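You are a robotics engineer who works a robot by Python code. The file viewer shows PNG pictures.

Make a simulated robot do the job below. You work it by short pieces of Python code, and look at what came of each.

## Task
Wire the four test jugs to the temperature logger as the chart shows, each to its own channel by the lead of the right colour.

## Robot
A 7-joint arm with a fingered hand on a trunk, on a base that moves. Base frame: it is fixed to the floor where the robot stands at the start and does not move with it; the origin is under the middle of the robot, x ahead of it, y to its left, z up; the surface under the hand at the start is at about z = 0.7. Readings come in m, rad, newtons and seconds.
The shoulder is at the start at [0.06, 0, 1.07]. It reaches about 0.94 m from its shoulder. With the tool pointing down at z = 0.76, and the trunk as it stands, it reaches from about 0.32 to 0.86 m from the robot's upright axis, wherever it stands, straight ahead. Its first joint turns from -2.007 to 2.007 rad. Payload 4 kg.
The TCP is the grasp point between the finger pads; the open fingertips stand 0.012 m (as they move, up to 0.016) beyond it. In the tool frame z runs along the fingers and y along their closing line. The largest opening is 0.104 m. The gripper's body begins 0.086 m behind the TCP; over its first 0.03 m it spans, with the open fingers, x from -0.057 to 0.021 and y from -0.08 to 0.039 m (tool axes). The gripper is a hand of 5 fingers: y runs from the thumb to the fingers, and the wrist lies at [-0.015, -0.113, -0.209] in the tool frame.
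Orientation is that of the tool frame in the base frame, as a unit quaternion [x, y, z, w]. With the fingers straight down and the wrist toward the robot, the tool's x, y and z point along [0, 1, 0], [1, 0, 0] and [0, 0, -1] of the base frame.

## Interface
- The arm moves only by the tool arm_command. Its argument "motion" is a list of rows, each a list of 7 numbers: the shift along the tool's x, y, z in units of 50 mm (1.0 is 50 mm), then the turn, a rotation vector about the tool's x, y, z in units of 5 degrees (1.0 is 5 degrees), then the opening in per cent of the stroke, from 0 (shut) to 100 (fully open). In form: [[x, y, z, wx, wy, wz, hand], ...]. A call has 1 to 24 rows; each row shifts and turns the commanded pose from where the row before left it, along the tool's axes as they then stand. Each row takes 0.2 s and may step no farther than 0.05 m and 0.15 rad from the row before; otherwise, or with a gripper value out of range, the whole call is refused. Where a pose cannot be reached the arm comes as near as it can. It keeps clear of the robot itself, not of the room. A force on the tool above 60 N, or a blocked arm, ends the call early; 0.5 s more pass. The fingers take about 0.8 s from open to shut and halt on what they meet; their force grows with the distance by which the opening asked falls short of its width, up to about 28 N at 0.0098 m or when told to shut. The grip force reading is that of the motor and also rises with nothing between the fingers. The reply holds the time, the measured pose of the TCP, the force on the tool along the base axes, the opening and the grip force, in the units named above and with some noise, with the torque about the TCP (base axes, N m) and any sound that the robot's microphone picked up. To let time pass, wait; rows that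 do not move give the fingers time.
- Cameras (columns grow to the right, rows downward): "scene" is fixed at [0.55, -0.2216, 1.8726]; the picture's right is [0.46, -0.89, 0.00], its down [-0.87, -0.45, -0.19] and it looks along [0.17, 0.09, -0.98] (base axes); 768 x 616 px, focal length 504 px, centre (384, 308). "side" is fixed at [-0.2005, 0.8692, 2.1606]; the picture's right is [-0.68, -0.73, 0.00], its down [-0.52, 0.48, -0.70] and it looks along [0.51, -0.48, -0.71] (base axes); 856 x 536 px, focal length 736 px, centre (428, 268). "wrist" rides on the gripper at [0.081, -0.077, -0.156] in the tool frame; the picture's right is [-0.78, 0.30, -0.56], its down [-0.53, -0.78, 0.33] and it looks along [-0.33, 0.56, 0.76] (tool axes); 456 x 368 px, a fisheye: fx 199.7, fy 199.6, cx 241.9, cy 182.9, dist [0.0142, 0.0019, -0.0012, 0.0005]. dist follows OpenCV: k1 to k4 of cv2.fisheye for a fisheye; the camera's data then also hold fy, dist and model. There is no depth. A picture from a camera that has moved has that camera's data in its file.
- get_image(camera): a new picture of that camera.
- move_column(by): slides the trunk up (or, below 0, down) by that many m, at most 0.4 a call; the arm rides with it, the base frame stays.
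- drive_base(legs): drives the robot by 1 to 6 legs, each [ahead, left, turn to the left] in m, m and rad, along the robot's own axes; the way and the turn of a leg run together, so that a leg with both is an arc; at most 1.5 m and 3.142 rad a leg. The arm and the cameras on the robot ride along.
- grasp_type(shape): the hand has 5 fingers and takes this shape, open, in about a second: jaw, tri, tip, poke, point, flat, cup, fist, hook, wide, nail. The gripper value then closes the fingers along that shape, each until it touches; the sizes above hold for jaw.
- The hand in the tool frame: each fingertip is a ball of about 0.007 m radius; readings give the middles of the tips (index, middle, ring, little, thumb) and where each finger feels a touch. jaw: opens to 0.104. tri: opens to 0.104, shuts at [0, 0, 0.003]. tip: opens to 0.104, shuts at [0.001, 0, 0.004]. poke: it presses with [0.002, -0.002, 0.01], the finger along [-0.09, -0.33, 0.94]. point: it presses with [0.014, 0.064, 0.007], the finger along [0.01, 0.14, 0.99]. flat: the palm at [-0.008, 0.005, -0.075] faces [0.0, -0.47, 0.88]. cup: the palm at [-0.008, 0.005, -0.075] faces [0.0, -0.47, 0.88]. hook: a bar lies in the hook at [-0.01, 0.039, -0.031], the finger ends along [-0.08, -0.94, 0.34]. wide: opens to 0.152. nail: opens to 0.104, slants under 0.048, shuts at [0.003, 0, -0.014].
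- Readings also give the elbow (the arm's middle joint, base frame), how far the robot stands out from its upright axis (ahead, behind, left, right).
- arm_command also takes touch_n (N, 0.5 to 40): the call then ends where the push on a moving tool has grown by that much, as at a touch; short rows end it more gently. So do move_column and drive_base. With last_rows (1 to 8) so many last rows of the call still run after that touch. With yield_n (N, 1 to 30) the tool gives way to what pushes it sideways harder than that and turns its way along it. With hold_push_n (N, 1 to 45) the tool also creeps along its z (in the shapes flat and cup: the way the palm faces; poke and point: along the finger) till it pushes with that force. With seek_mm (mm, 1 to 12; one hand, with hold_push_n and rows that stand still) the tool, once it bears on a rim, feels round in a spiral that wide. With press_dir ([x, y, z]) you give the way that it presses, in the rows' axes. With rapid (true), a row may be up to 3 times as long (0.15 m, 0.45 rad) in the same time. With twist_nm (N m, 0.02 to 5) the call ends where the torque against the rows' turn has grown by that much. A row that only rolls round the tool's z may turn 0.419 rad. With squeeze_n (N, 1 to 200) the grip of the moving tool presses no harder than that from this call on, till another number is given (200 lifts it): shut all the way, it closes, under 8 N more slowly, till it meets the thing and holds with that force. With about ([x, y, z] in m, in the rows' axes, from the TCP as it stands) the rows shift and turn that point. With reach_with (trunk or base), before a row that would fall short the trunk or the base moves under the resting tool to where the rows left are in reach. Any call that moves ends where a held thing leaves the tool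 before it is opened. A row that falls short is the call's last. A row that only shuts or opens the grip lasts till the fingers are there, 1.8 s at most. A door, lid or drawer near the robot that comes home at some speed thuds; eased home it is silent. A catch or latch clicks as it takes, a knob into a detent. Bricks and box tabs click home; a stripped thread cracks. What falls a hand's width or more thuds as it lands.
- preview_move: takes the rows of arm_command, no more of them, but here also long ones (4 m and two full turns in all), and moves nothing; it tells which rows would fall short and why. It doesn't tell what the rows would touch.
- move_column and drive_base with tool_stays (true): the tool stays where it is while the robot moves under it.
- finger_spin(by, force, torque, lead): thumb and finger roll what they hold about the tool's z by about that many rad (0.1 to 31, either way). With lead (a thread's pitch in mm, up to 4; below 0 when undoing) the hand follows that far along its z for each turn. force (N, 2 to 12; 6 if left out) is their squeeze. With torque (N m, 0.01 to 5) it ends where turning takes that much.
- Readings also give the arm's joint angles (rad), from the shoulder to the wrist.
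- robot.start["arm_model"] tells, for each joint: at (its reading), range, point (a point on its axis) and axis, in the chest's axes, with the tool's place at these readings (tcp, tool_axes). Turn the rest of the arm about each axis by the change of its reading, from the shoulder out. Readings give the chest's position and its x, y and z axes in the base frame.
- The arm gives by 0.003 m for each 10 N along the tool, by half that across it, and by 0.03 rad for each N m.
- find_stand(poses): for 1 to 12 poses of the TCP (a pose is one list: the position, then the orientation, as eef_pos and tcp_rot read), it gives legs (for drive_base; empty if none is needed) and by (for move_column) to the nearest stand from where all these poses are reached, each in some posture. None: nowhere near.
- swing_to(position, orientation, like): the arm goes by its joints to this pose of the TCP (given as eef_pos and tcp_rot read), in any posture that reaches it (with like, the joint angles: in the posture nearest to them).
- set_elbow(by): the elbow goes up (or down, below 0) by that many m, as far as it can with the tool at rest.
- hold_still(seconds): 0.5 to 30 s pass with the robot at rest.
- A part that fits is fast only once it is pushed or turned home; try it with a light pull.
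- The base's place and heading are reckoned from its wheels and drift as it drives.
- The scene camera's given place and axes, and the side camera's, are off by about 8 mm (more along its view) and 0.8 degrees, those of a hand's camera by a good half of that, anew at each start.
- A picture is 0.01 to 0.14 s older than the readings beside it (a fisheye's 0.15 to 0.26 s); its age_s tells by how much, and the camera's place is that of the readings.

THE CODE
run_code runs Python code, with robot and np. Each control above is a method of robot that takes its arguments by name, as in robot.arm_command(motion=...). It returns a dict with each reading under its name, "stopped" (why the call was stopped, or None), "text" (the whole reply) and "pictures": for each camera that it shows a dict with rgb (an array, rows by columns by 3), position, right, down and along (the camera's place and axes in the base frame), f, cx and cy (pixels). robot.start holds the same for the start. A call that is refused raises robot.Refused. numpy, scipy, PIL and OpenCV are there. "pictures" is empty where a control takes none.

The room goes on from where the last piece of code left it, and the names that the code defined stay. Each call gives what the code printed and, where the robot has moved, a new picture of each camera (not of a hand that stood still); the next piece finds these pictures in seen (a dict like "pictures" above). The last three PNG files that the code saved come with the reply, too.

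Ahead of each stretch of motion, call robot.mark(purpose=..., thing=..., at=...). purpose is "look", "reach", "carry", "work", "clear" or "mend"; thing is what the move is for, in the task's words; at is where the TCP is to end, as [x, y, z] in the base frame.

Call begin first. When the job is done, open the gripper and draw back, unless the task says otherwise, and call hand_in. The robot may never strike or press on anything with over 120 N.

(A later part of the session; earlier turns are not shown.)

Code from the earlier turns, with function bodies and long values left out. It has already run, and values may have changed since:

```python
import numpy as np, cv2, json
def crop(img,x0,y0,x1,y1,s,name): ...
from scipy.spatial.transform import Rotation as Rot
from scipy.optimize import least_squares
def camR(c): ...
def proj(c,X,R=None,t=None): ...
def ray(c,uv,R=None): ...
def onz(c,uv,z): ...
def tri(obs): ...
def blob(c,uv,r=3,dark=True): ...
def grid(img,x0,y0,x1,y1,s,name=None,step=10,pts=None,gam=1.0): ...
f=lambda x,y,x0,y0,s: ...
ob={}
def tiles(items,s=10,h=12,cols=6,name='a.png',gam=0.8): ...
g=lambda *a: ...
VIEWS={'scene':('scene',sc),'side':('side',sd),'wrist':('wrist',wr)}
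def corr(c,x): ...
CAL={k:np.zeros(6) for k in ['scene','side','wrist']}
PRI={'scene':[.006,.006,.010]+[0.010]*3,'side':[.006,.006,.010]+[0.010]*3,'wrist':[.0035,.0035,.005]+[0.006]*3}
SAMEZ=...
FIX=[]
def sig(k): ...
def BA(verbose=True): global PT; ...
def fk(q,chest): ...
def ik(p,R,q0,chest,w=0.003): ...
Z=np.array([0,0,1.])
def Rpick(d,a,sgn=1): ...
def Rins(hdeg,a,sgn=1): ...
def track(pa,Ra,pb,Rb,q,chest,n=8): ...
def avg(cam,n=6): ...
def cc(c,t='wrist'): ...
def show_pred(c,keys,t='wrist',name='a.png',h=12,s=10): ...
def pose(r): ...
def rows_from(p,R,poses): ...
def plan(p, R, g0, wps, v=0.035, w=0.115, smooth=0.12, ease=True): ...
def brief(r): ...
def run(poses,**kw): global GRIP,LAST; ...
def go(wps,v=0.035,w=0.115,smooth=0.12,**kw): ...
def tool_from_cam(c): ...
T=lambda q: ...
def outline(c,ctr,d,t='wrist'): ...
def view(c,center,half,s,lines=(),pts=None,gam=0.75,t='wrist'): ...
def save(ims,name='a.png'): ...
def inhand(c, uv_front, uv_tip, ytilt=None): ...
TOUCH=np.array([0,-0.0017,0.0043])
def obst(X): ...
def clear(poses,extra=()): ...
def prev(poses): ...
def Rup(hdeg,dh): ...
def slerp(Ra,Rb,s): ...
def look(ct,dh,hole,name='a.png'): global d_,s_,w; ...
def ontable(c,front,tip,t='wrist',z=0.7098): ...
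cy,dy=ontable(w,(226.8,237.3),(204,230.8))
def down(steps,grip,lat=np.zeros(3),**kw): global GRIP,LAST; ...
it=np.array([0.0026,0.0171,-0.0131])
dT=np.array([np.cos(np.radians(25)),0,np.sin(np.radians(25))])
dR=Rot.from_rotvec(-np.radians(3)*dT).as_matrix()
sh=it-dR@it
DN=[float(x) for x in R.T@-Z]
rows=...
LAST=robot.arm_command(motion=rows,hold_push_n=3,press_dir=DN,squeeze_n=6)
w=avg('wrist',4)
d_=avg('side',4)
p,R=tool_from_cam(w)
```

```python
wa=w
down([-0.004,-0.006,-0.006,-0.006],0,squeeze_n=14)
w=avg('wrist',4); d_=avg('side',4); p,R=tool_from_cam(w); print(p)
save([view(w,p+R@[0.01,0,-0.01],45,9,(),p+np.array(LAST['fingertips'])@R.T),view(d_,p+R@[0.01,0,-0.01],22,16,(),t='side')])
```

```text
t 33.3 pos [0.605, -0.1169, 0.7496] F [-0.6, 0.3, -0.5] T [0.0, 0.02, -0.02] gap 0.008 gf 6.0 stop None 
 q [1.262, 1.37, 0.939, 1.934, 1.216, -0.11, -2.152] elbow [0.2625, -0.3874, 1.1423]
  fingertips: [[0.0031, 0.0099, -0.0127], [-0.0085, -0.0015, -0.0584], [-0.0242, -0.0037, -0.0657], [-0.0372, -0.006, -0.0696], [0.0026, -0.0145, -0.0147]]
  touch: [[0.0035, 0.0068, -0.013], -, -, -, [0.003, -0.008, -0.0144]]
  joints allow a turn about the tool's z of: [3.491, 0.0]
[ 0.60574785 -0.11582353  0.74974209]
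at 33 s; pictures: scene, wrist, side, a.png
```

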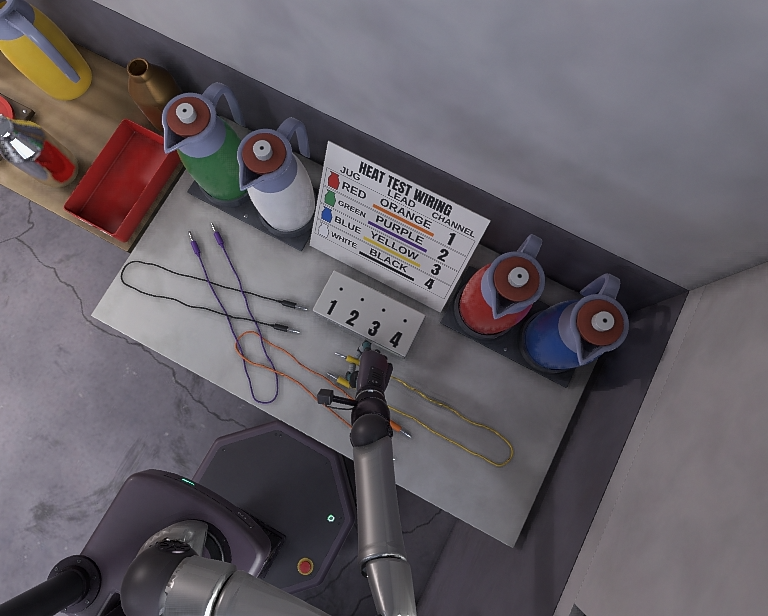

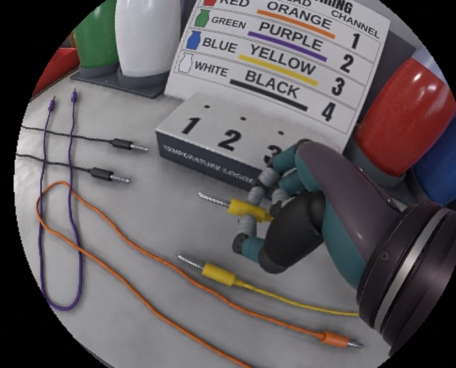

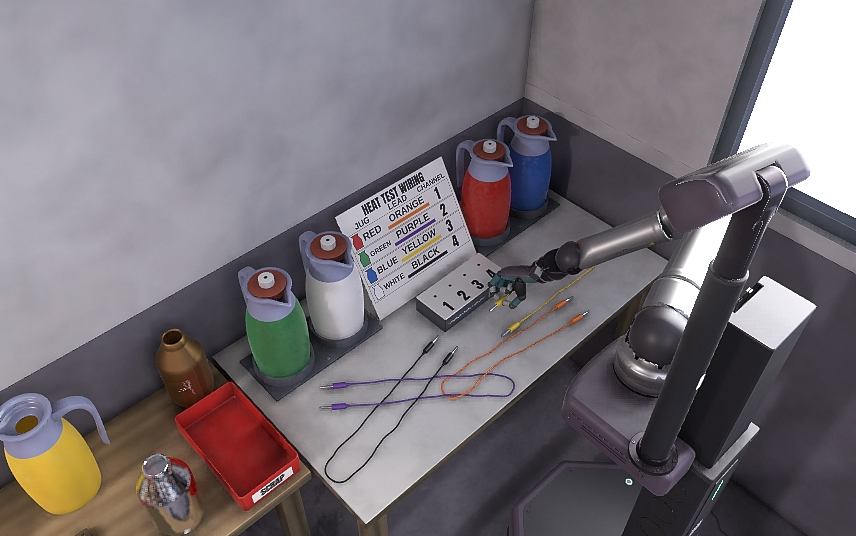

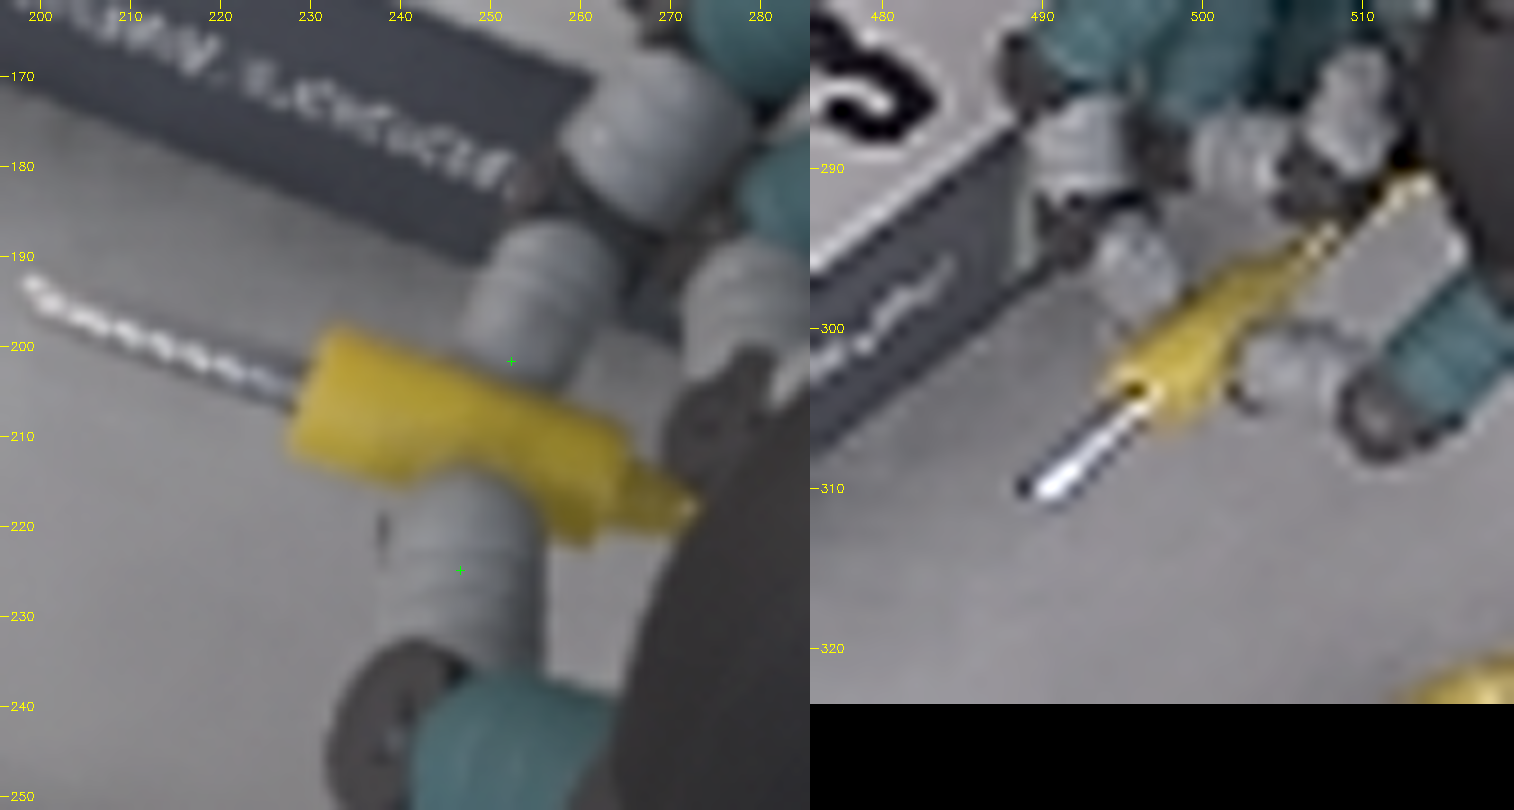

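```python
def inhand(c,uv_front,uv_tip,others=(),a0=25,sa=2.5,y0=0,sy=4,touch=None):
    p,R=tool_from_cam(c); k=cc(c); T=TOUCH if touch is None else np.array(touch)
    def model(x):
        d=np.array([np.cos(x[3])*np.cos(x[4]),np.sin(x[4]),np.sin(x[3])*np.cos(x[4])]); return x[:3],d
    def res(x):
        ct,d=model(x); W=p+np.array([ct+d*.016,ct+d*.046])@R.T; e=proj(k,W)-[uv_front,uv_tip]
        o=T-ct; o=o-d*(o@d); r=[e.ravel()/0.35,o/0.0008,[(x[3]-np.radians(a0))/np.radians(sa),(x[4]-np.radians(y0))/np.radians(sy)]]
        for t,cam,a,b in others:
            e=proj(cc(cam,t),W)-[a,b]; r+=[(e[1]-e[0])/0.4,e.mean(0)/1.0]
        return np.concatenate(r)
    s=least_squares(res,list(T)+[np.radians(a0),0],x_scale=[.001]*3+[.02]*2); ct,d=model(s.x)
    print('ctr',np.round(ct*1000,1),'a',round(np.degrees(s.x[3]),1),'ytilt',round(np.degrees(s.x[4]),1),'tip',np.round((ct+d*.046)*1000,1),'res',np.round(s.fun,1))
    return ct,d
TOUCH=np.array([0.0028,-0.001,-0.0135])
ct,dh=inhand(w,(229.8,205.0),(196.8,193.0),[('side',d_,(496.2,304.2),(488.3,311.0))])
s_=avg('scene',4); p,R=tool_from_cam(w); c=p+R@ct; d=R@dh
save([view(w,c+d*.015,42,8,outline(w,c,d)),view(d_,c+d*.015,16,14,outline(d_,c,d,'side'),t='side'),view(s_,c+d*.015,16,14,outline(s_,c,d,'scene'),t='scene')])
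HP=[('idx',[0.003,0.011,-0.013],.008),('thb',[0.003,-0.014,-0.015],.008),('pip',[0.008,0.045,-0.04],.009),('thIP',[0.008,-0.038,-0.024],.009),('mid',[-0.01,0.002,-0.038],.008),('ring',[-0.027,-0.003,-0.044],.008),('lit',[-0.042,-0.003,-0.05],.009),('mcp',[0.012,0.026,-0.078],.012),('mcp4',[-0.047,0.015,-0.085],.012),('thb2',[0.004,-0.045,-0.06],.018),('palm',[-0.017,-0.03,-0.12],.04),('cam',[0.085,-0.083,-0.165],.028),('wr',[-0.015,-0.113,-0.209],.05)]
Ri=Rup(15,dh); tipT=ct+dh*0.046
ph=PT['c3']+[0,0,0.025]-Ri@tipT
p,R=pose(LAST)
P_=plan(p,R,0,[(np.array([0.635,-0.118,0.83]),slerp(R,Ri,0.35),0),(ph+[-0.012,0,0.02],slerp(R,Ri,0.95),0),(ph,Ri,0)],v=0.03,w=0.115)
clear(P_,[('tip',tipT,.003)]); prev(P_); clear([(ph-[0,0,0.055],Ri,0)])
```

```text
ctr [  6.2  -1.6 -12.7] a 22.8 ytilt -1.5 tip [48.6 -2.8  5.1] res [-1.8 -0.8  1.8  0.7 -0.2  0.6  0.6 -0.9 -0.4  1.5 -1.   0.2  0.3]
rows 21 near: {('tip', 'logger'): (0.022, 20)}
every row is in reach
rows 1 near: {('idx', 'logger'): (0.011, 0), ('thb', 'logger'): (0.012, 0), ('pip', 'logger'): (0.017, 0), ('thIP', 'logger'): (0.009, 0), ('mcp', 'logger'): (0.025, 0), ('thb2', 'logger'): (0.017, 0)}
at 33 s; pictures: scene, wrist, side, a.png
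```

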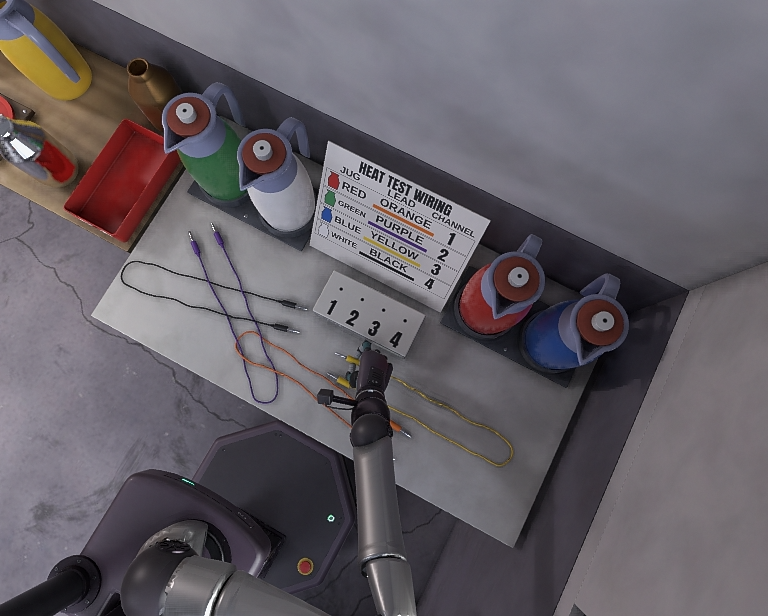

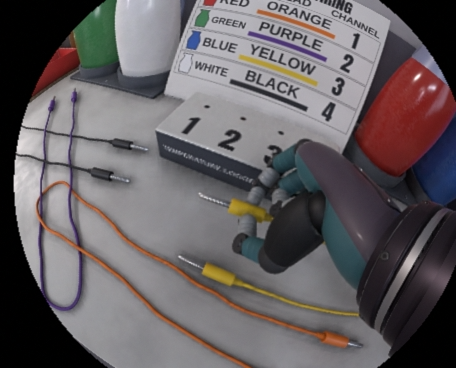

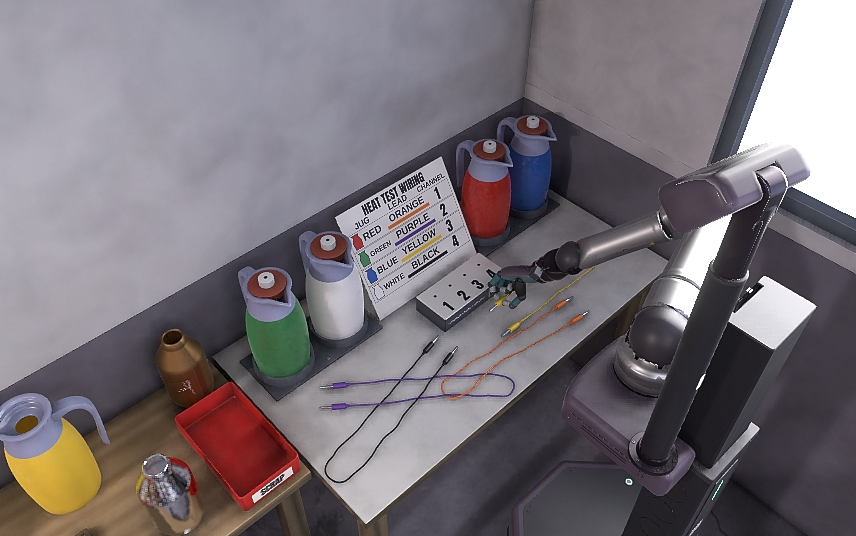

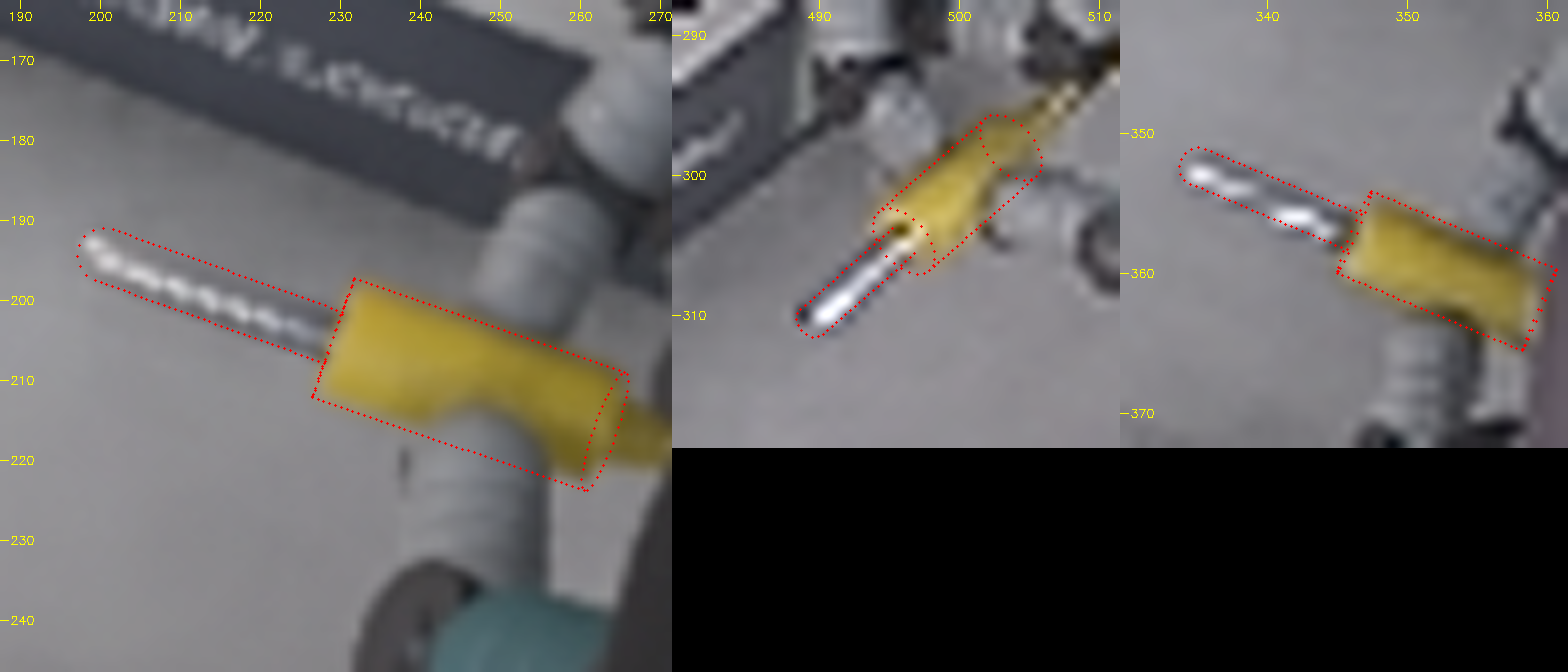

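```python
robot.mark(purpose="carry",thing="yellow lead's plug to channel 3",at=[float(x) for x in ph-[0,0,0.055]])
run(P_)
look(ct,dh,PT['c3'])
```

```text
t 38.0 pos [0.7478, -0.1151, 0.8298] F [0.0, 0.1, 0.3] T [0.0, 0.0, 0.03] gap 0.0074 gf 6.3 stop None 
 q [1.234, 1.805, 1.391, 1.51, -0.475, 0.627, -2.786] elbow [0.2709, -0.3844, 0.9893]
  fingertips: [[0.0031, 0.0099, -0.0127], [-0.0085, -0.0015, -0.0584], [-0.0242, -0.0037, -0.0657], [-0.0372, -0.006, -0.0696], [0.0038, -0.0133, -0.015]]
  touch: [[0.0036, 0.0056, -0.0131], -, -, -, [0.0032, -0.0082, -0.0135]]
  joints allow a turn about the tool's z of: [0.349, -5.585]
 rows 21 err mm [-2.3 -0.3  0.9] deg [-0.09  0.06  0.04]
tool [ 0.7513 -0.1147  0.8306] tip [ 0.7382 -0.1199  0.7838] axis [-0.    -0.002 -1.   ] tip-hole mm [ 1.2  0.1 26.7]
at 38 s; pictures: scene, wrist, side, a.png, b.png
```

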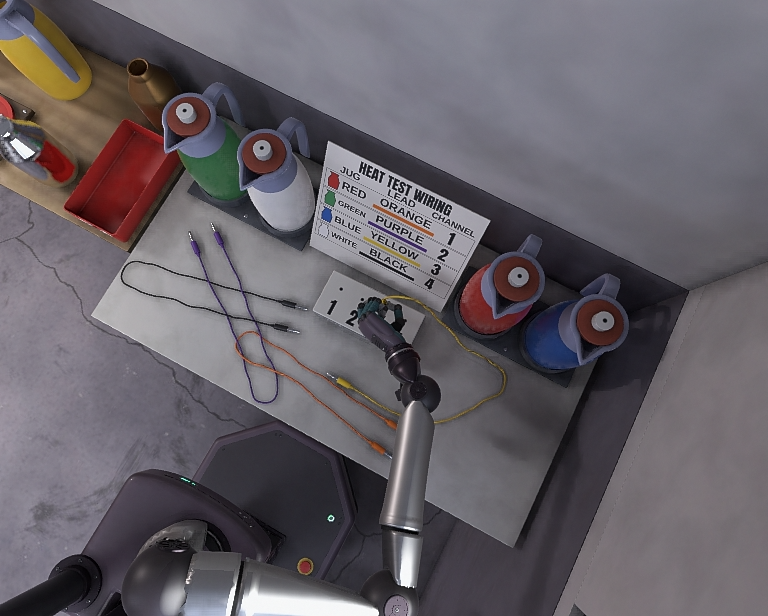

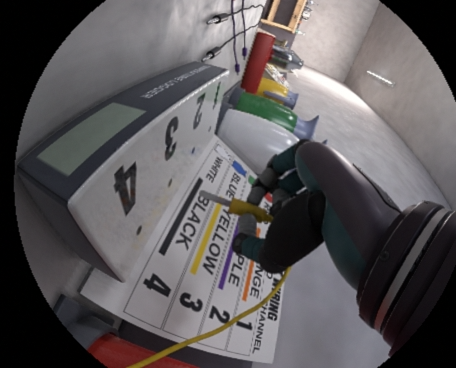

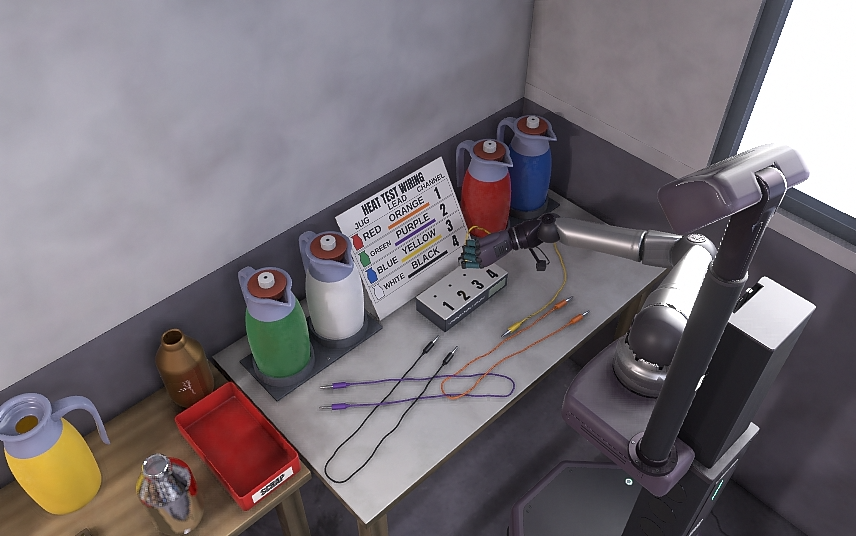

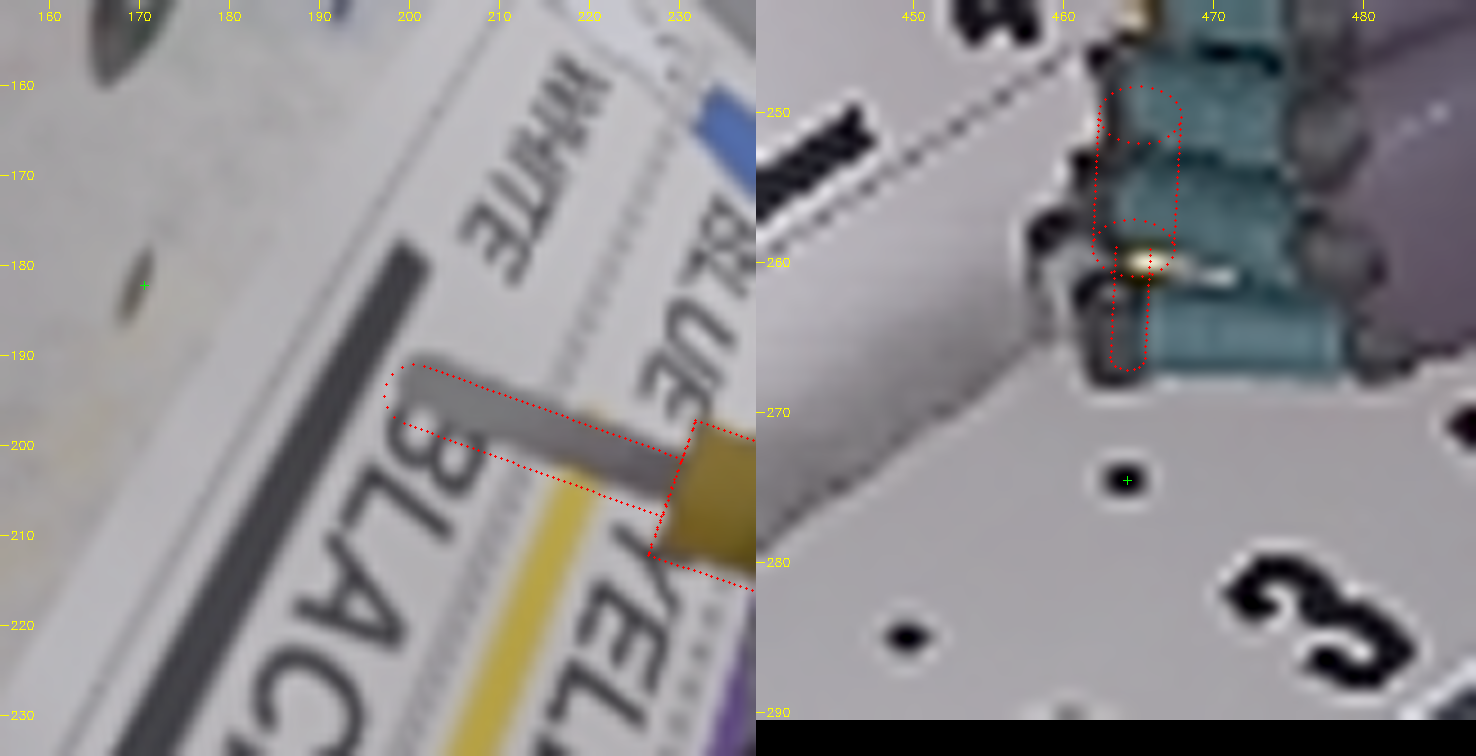

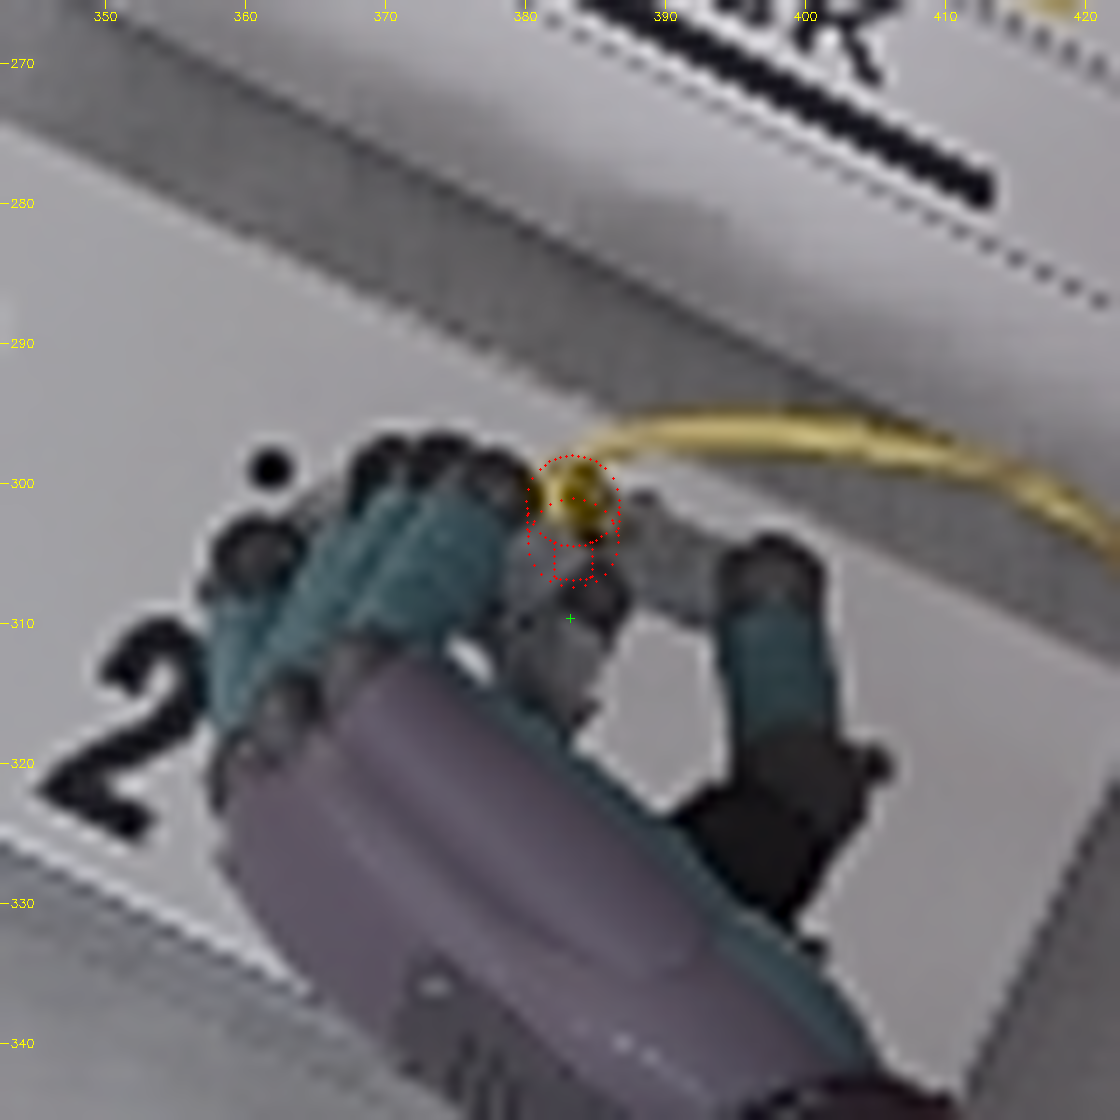

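```python
def blob2(c,uv,r=6):
    gimg=c['fl'].mean(2); u,v=uv
    for it in range(3):
        x0,y0=int(round(u)),int(round(v)); ww=gimg[y0-r:y0+r+1,x0-r:x0+r+1]; yy,xx=np.mgrid[y0-r:y0+r+1,x0-r:x0+r+1]
        m=(xx-u)**2+(yy-v)**2<=(r+0.3)**2; bg=np.percentile(ww[m],65); d=bg-ww; d=np.clip(d-0.25*d[m].max(),0,None)*m
        u=(d*xx).sum()/d.sum(); v=(d*yy).sum()/d.sum()
    return np.array([u,v])
w6=w; pr={k:proj(cc(w),PT[k])[0] for k in ['c1','c2','c3','c4']}
bl={k:blob2(w,pr[k],r) for k,r in zip(pr,[3,4,6,7])}
print({k:np.round(bl[k]-pr[k],2) for k in pr})
tiles([(k,w,bl[k]) for k in bl]+[(k,w,proj(cc(w),PT[k])[0]) for k in ['chBL','kA','kB','pA','pB','jw','jg','chTL']],h=12,s=10)
```

```text
{'c1': array([-1.1 ,  0.58]), 'c2': array([-0.9 ,  0.25]), 'c3': array([-0.97,  0.17]), 'c4': array([-0.91, -0.12])}
at 38 s; pictures: a.png
```

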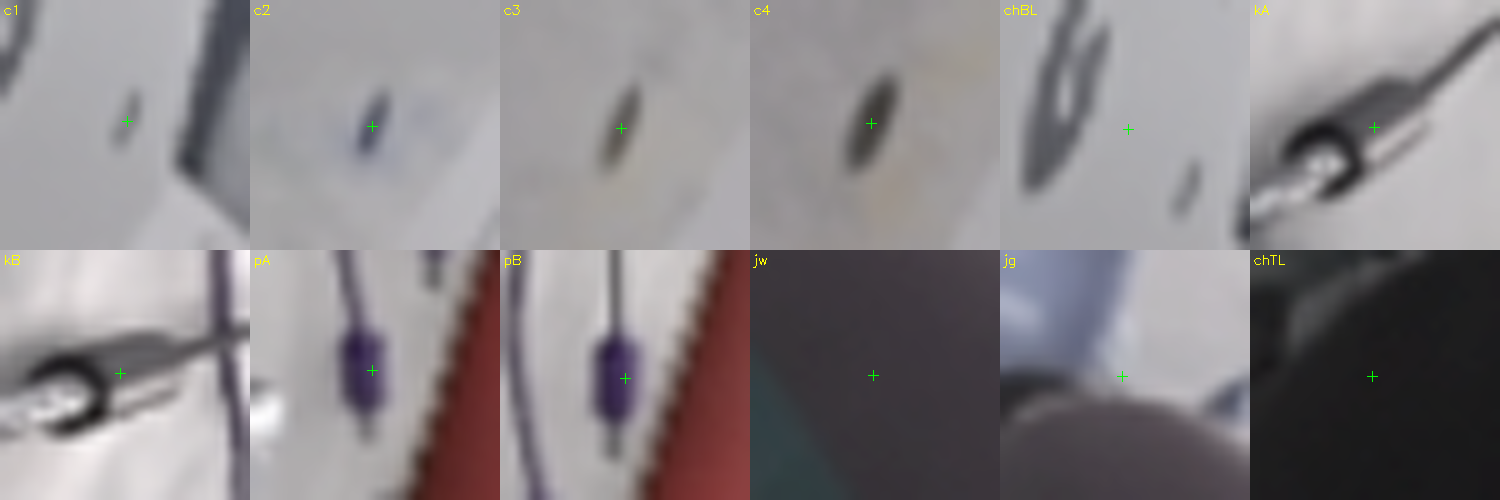

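```python
def BA(verbose=True):
    global PT
    keys=[k for k in ob if len(ob[k])>=2]
    X0=np.array([PT[k] if k in PT else tri([(corr(VIEWS[v][1],CAL[VIEWS[v][0]]),uv) for v,uv in ob[k].items()])[0] for k in keys])
    cams=list(CAL); wv=[v for v in VIEWS if VIEWS[v][0]=='wrist']; n0=18+6*len(wv)
    IDX={v:[i for i,k in enumerate(keys) if v in ob[k]] for v in VIEWS}
    UV={v:np.array([ob[keys[i]][v] for i in IDX[v]]) for v in VIEWS}; SG={v:np.array([sig(keys[i]) for i in IDX[v]])[:,None] for v in VIEWS}
    def build(x):
        C={}
        for v,(t,c) in VIEWS.items():
            i=cams.index(t); e=x[6*i:6*i+6].copy()
            if t=='wrist': j=wv.index(v); e=e+x[18+6*j:24+6*j]
            C[v]=corr(c,e)
        return C
    def res(x):
        C=build(x); X=x[n0:].reshape(-1,3); r=[]
        for v in C:
            if IDX[v]: r.append(((proj(C[v],X[IDX[v]])-UV[v])/SG[v]).ravel())
        for v,Xk,uv,s in FIX: r.append((proj(corr(VIEWS[v][1],x[12:18]),Xk)[0]-uv)/s)
        for i,t in enumerate(cams): r.append(x[6*i:6*i+6]/PRI[t])
        for j,v in enumerate(wv): r.append(x[18+6*j:24+6*j]/np.array([.0008]*3+[.002]*3)/(2 if v=='wrist' else 1))
        for ks,s in SAMEZ:
            z=np.array([X[keys.index(k),2] for k in ks if k in keys]); r.append((z-z.mean())/s)
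        c=np.array([X[keys.index('c%d'%i)] for i in (1,2,3,4)]); r.append(np.diff(c,2,axis=0).ravel()/0.0001)
        r.append([(X[keys.index('yA'),2]-0.7075)/0.001])
        return np.concatenate(r)
    x0=np.concatenate([np.concatenate([CAL[t] for t in cams]),np.zeros(6*len(wv)),X0.ravel()])
    s=least_squares(res,x0,x_scale=0.001,loss='soft_l1',f_scale=2.0,max_nfev=25)
    for i,t in enumerate(cams): CAL[t]=s.x[6*i:6*i+6]
    PT={k:s.x[n0+3*i:n0+3*i+3] for i,k in enumerate(keys)}
    if verbose:
        for t in cams: print(t,np.round(CAL[t][:3]*1000,1),np.round(np.degrees(CAL[t][3:]),2))
        print({k:[round(float(z),4) for z in v] for k,v in PT.items() if len(k)==2})
        print({v:np.round(s.x[18+6*j:21+6*j]*1000,1).tolist() for j,v in enumerate(wv)},'cost',round(s.cost,1),len(s.fun))
    return build(s.x)
VIEWS['w6']=('wrist',w6)
for k in bl: ob[k]['w6']=bl[k]
ob['pA']['w6']=proj(cc(w6),PT['pA'])[0]+[-1,0.3]; ob['pB']['w6']=proj(cc(w6),PT['pB'])[0]+[-1,0.3]
C=BA()
def true_tool(c,cpost):
    # tool pose that goes with a registered camera pose
    p,R=tool_from_cam(c); k=cc(c); dR=camR(cpost)@camR(k).T
    return cpost['position']+dR@(p-k['position']),dR@R
ct,dh=inhand(w6,(229.6,204.4),(197.6,192.8),a0=22.5,sa=2,y0=-1.5,sy=2)
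p,R=true_tool(w6,C['w6']); print(p,(p+R@(ct+dh*.046)-PT['c3'])*1000,R@dh)
```

```text
scene [  0.5  -1.1 -15.9] [-0.03 -0.12 -1.14]
side [ 0.2 -1.2  4.1] [ 0.05 -0.24 -0.27]
wrist [-3.3  4.9  0.8] [0.1  0.07 0.52]
{'c1': [0.7342, -0.0105, 0.7563], 'c2': [0.7359, -0.0653, 0.7563], 'c3': [0.7376, -0.1201, 0.7563], 'c4': [0.7392, -0.1749, 0.7563], 'jg': [0.8555, 0.3805, 1.0083], 'jw': [0.8597, 0.2097, 1.0083], 'jr': [0.8679, -0.3284, 1.0082], 'jb': [0.8667, -0.4967, 1.0082], 'pB': [0.6622, 0.3616, 0.7089], 'pA': [0.709, 0.3244, 0.7088], 'kA': [0.6494, 0.089, 0.7087], 'kB': [0.5917, 0.0765, 0.709], 'yA': [0.6105, -0.1166, 0.7085], 'yB': [0.5527, -0.1172, 0.709], 'oA': [0.5211, -0.2668, 0.709], 'oB': [0.46, -0.257, 0.7088]}
{'wrist': [-0.3, 0.1, 0.0], 'w2': [-0.1, -0.1, -0.1], 'w3': [0.4, -0.1, 0.5], 'w4': [-0.8, 0.2, 0.3], 'w6': [0.0, 0.2, -0.6]} cost 29.1 319
ctr [  5.8  -1.1 -12.5] a 22.0 ytilt -1.7 tip [48.4 -2.5  4.7] res [-0.3 -0.   0.3  0.1 -0.1 -0.   0.2 -0.3 -0.1]
[ 0.75101181 -0.11526235  0.83076629] [-0.12757455 -0.03612159 27.94116411] [-0.01269989 -0.00773545 -0.99988943]
at 38 s; pictures: none, as the robot has not moved
```

```python
robot.mark(purpose="work",thing="yellow lead's plug into channel 3",at=[0.751,-0.115,0.773])
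down([0.004]*5+[0.002]*7+[0.003]*7,0,touch_n=3.0)
look(ct,dh,PT['c3'])
```

```text
t 41.7 pos [0.7502, -0.1156, 0.7911] F [-0.5, -1.4, -0.5] T [-0.02, -0.05, -0.01] gap 0.0072 gf 8.6 stop stopped in row 16: the force on the tool changed by as much as was asked; the commanded pose now lies on the row's line, as far along as the tool got 
 q [1.229, 1.916, 1.401, 1.449, -0.562, 0.656, -2.812] elbow [0.2714, -0.374, 0.9539]
  fingertips: [[0.0031, 0.0099, -0.0127], [-0.0085, -0.0015, -0.0584], [-0.0242, -0.0037, -0.0657], [-0.0372, -0.006, -0.0696], [0.004, -0.0131, -0.0148]]
  touch: [[0.0035, 0.0062, -0.0131], -, -, -, [0.0026, -0.0077, -0.0141]]
  joints allow a turn about the tool's z of: [0.0, -5.585]
  stopped in row 16: the force on the tool changed by as much as was asked; the commanded pose now lies on the row's line, as far along as the tool got
tool [ 0.7519 -0.1153  0.7897] tip [ 0.7383 -0.1202  0.7432] axis [-0.013 -0.01  -1.   ] tip-hole mm [  0.7  -0.1 -13.1]
at 42 s; pictures: scene, wrist, side, a.png, b.png
```

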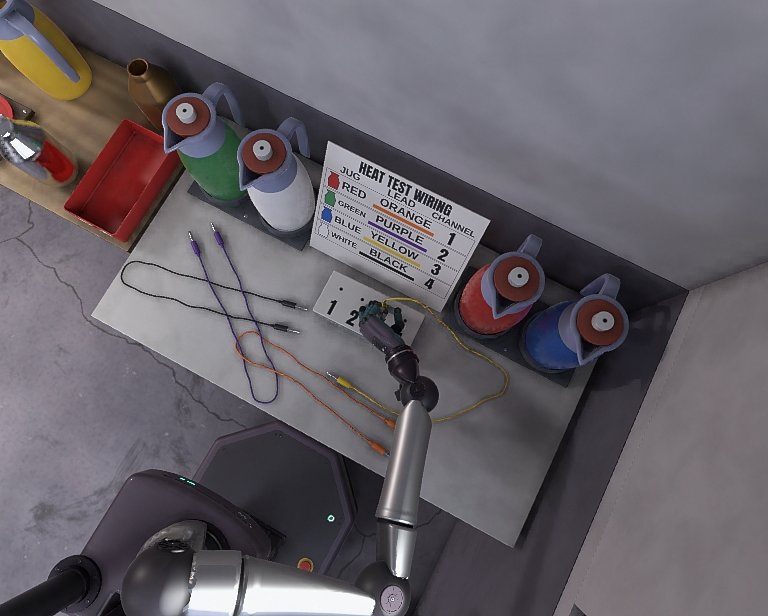

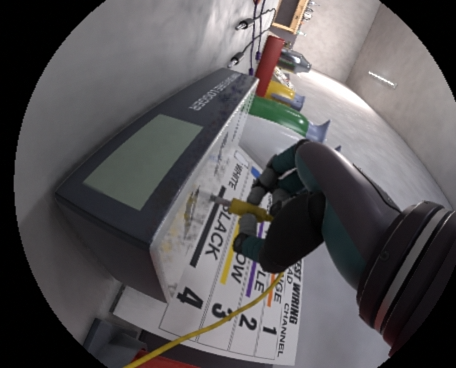

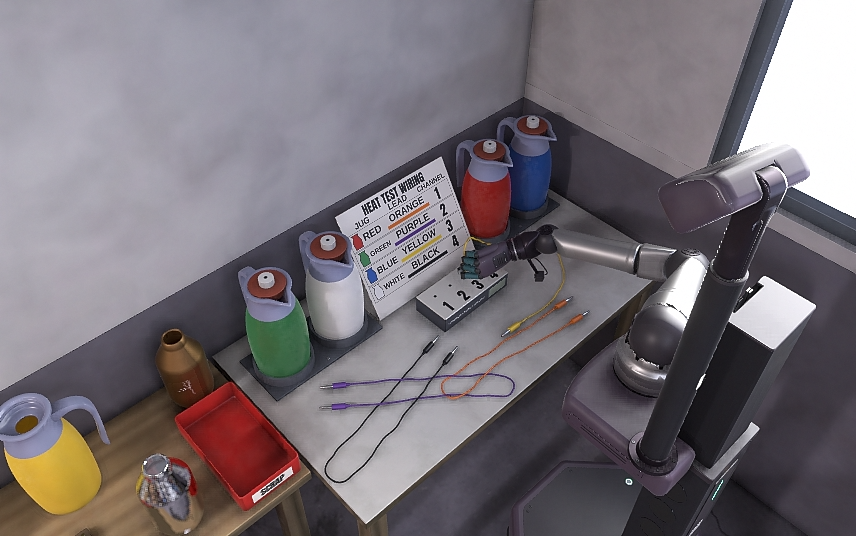

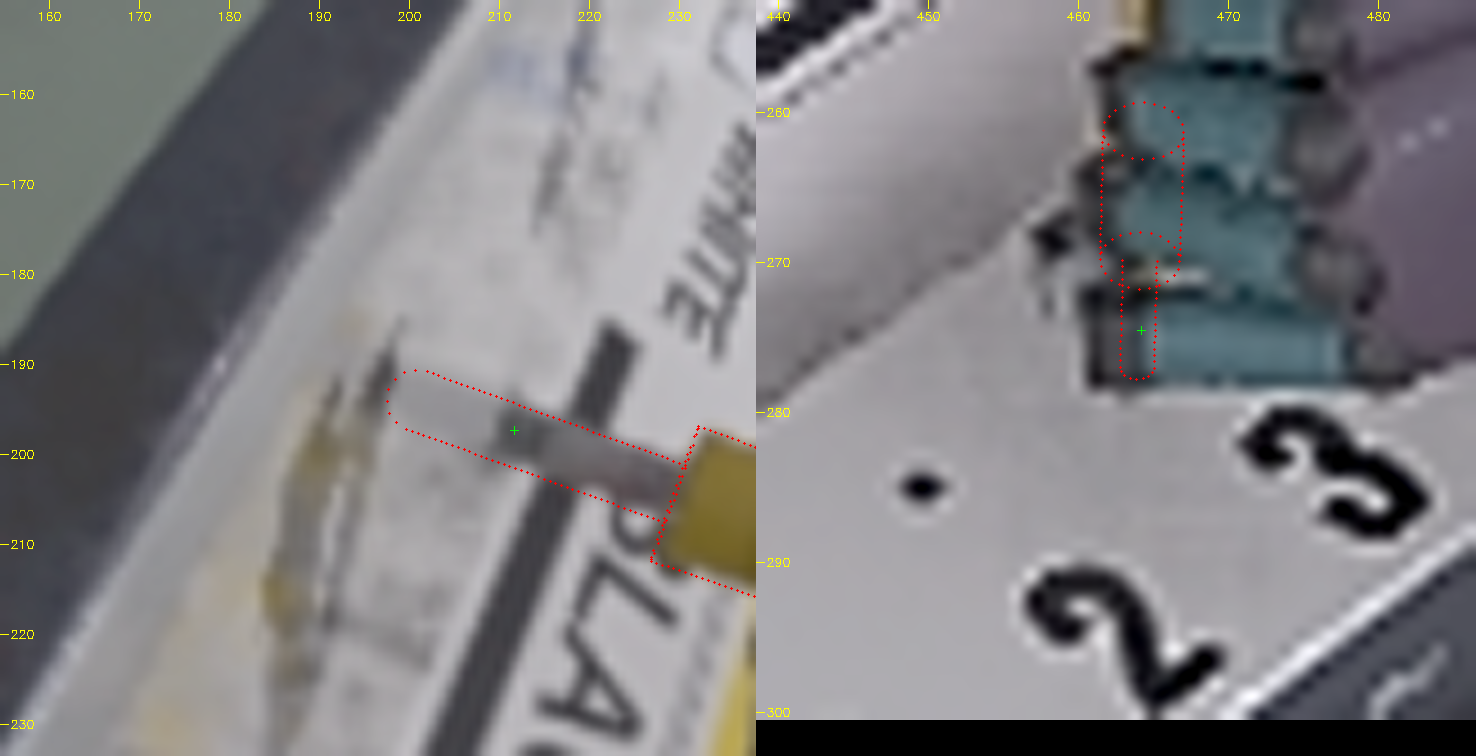

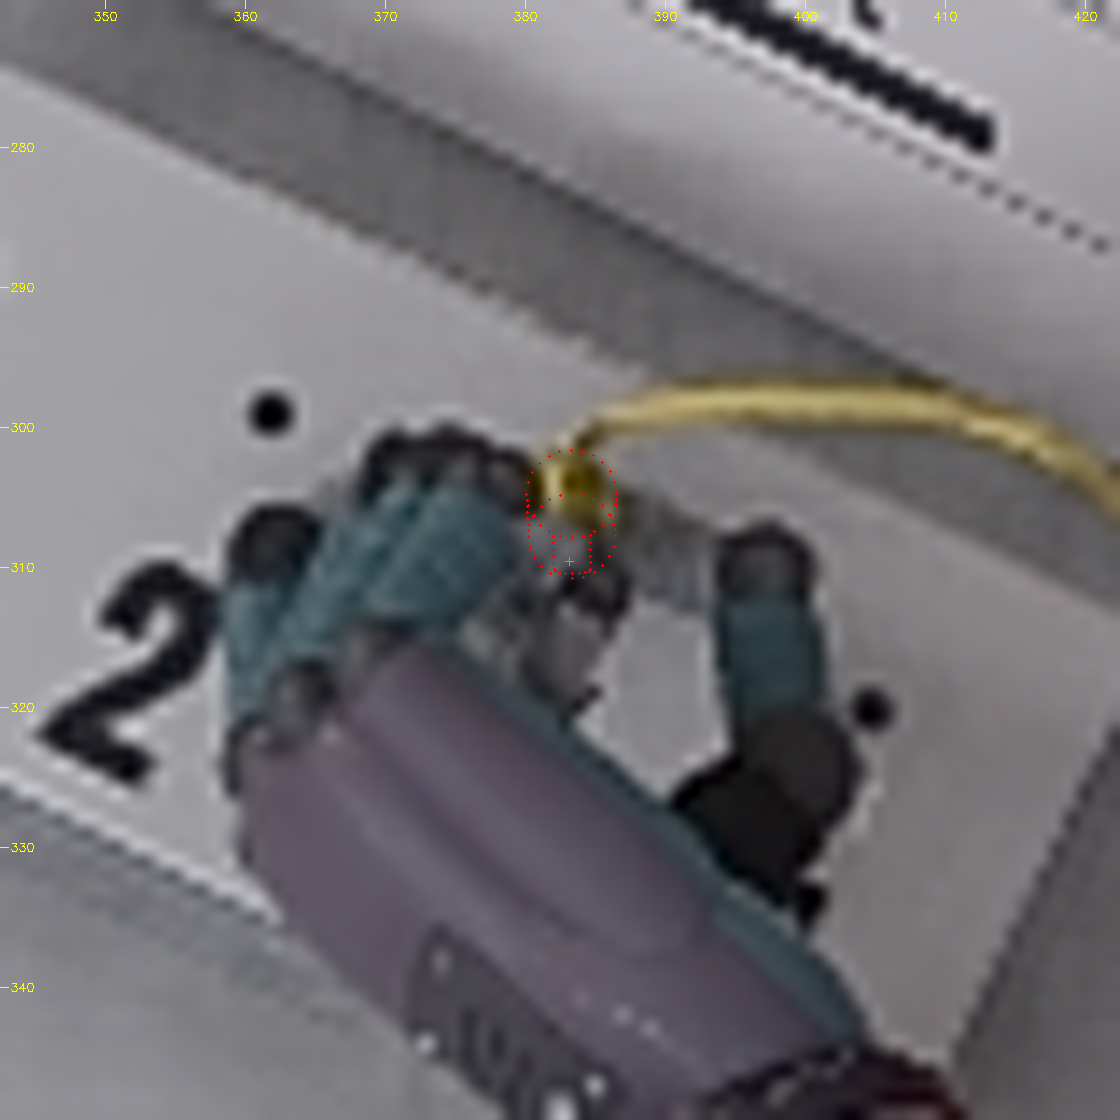

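```python
down([0.0025]*4+[0.0015]*7,0,touch_n=12.0,squeeze_n=20)
look(ct,dh,PT['c3'])
```

```text
t 44.5 pos [0.7516, -0.1159, 0.7789] F [-1.6, -0.6, -0.5] T [-0.03, -0.05, -0.01] gap 0.0071 gf 20.3 stop stopped in row 11: the force on the tool changed by as much as was asked; the commanded pose now lies on the row's line, as far along as the tool got 
 q [1.229, 1.951, 1.412, 1.433, -0.599, 0.67, -2.813] elbow [0.2677, -0.3658, 0.9401]
  fingertips: [[0.0037, 0.0107, -0.0144], [-0.0085, -0.0015, -0.0584], [-0.0242, -0.0037, -0.0657], [-0.0372, -0.006, -0.0696], [0.0017, -0.0135, -0.0154]]
  touch: [[0.0026, 0.0058, -0.0129], -, -, -, [0.0044, -0.0077, -0.0124]]
  joints allow a turn about the tool's z of: [0.0, -5.585]
  stopped in row 11: the force on the tool changed by as much as was asked; the commanded pose now lies on the row's line, as far along as the tool got
tool [ 0.751  -0.1165  0.7796] tip [ 0.7374 -0.1216  0.7331] axis [-0.014 -0.011 -1.   ] tip-hole mm [ -0.2  -1.4 -23.2]
at 44 s; pictures: scene, wrist, side, a.png, b.png
```

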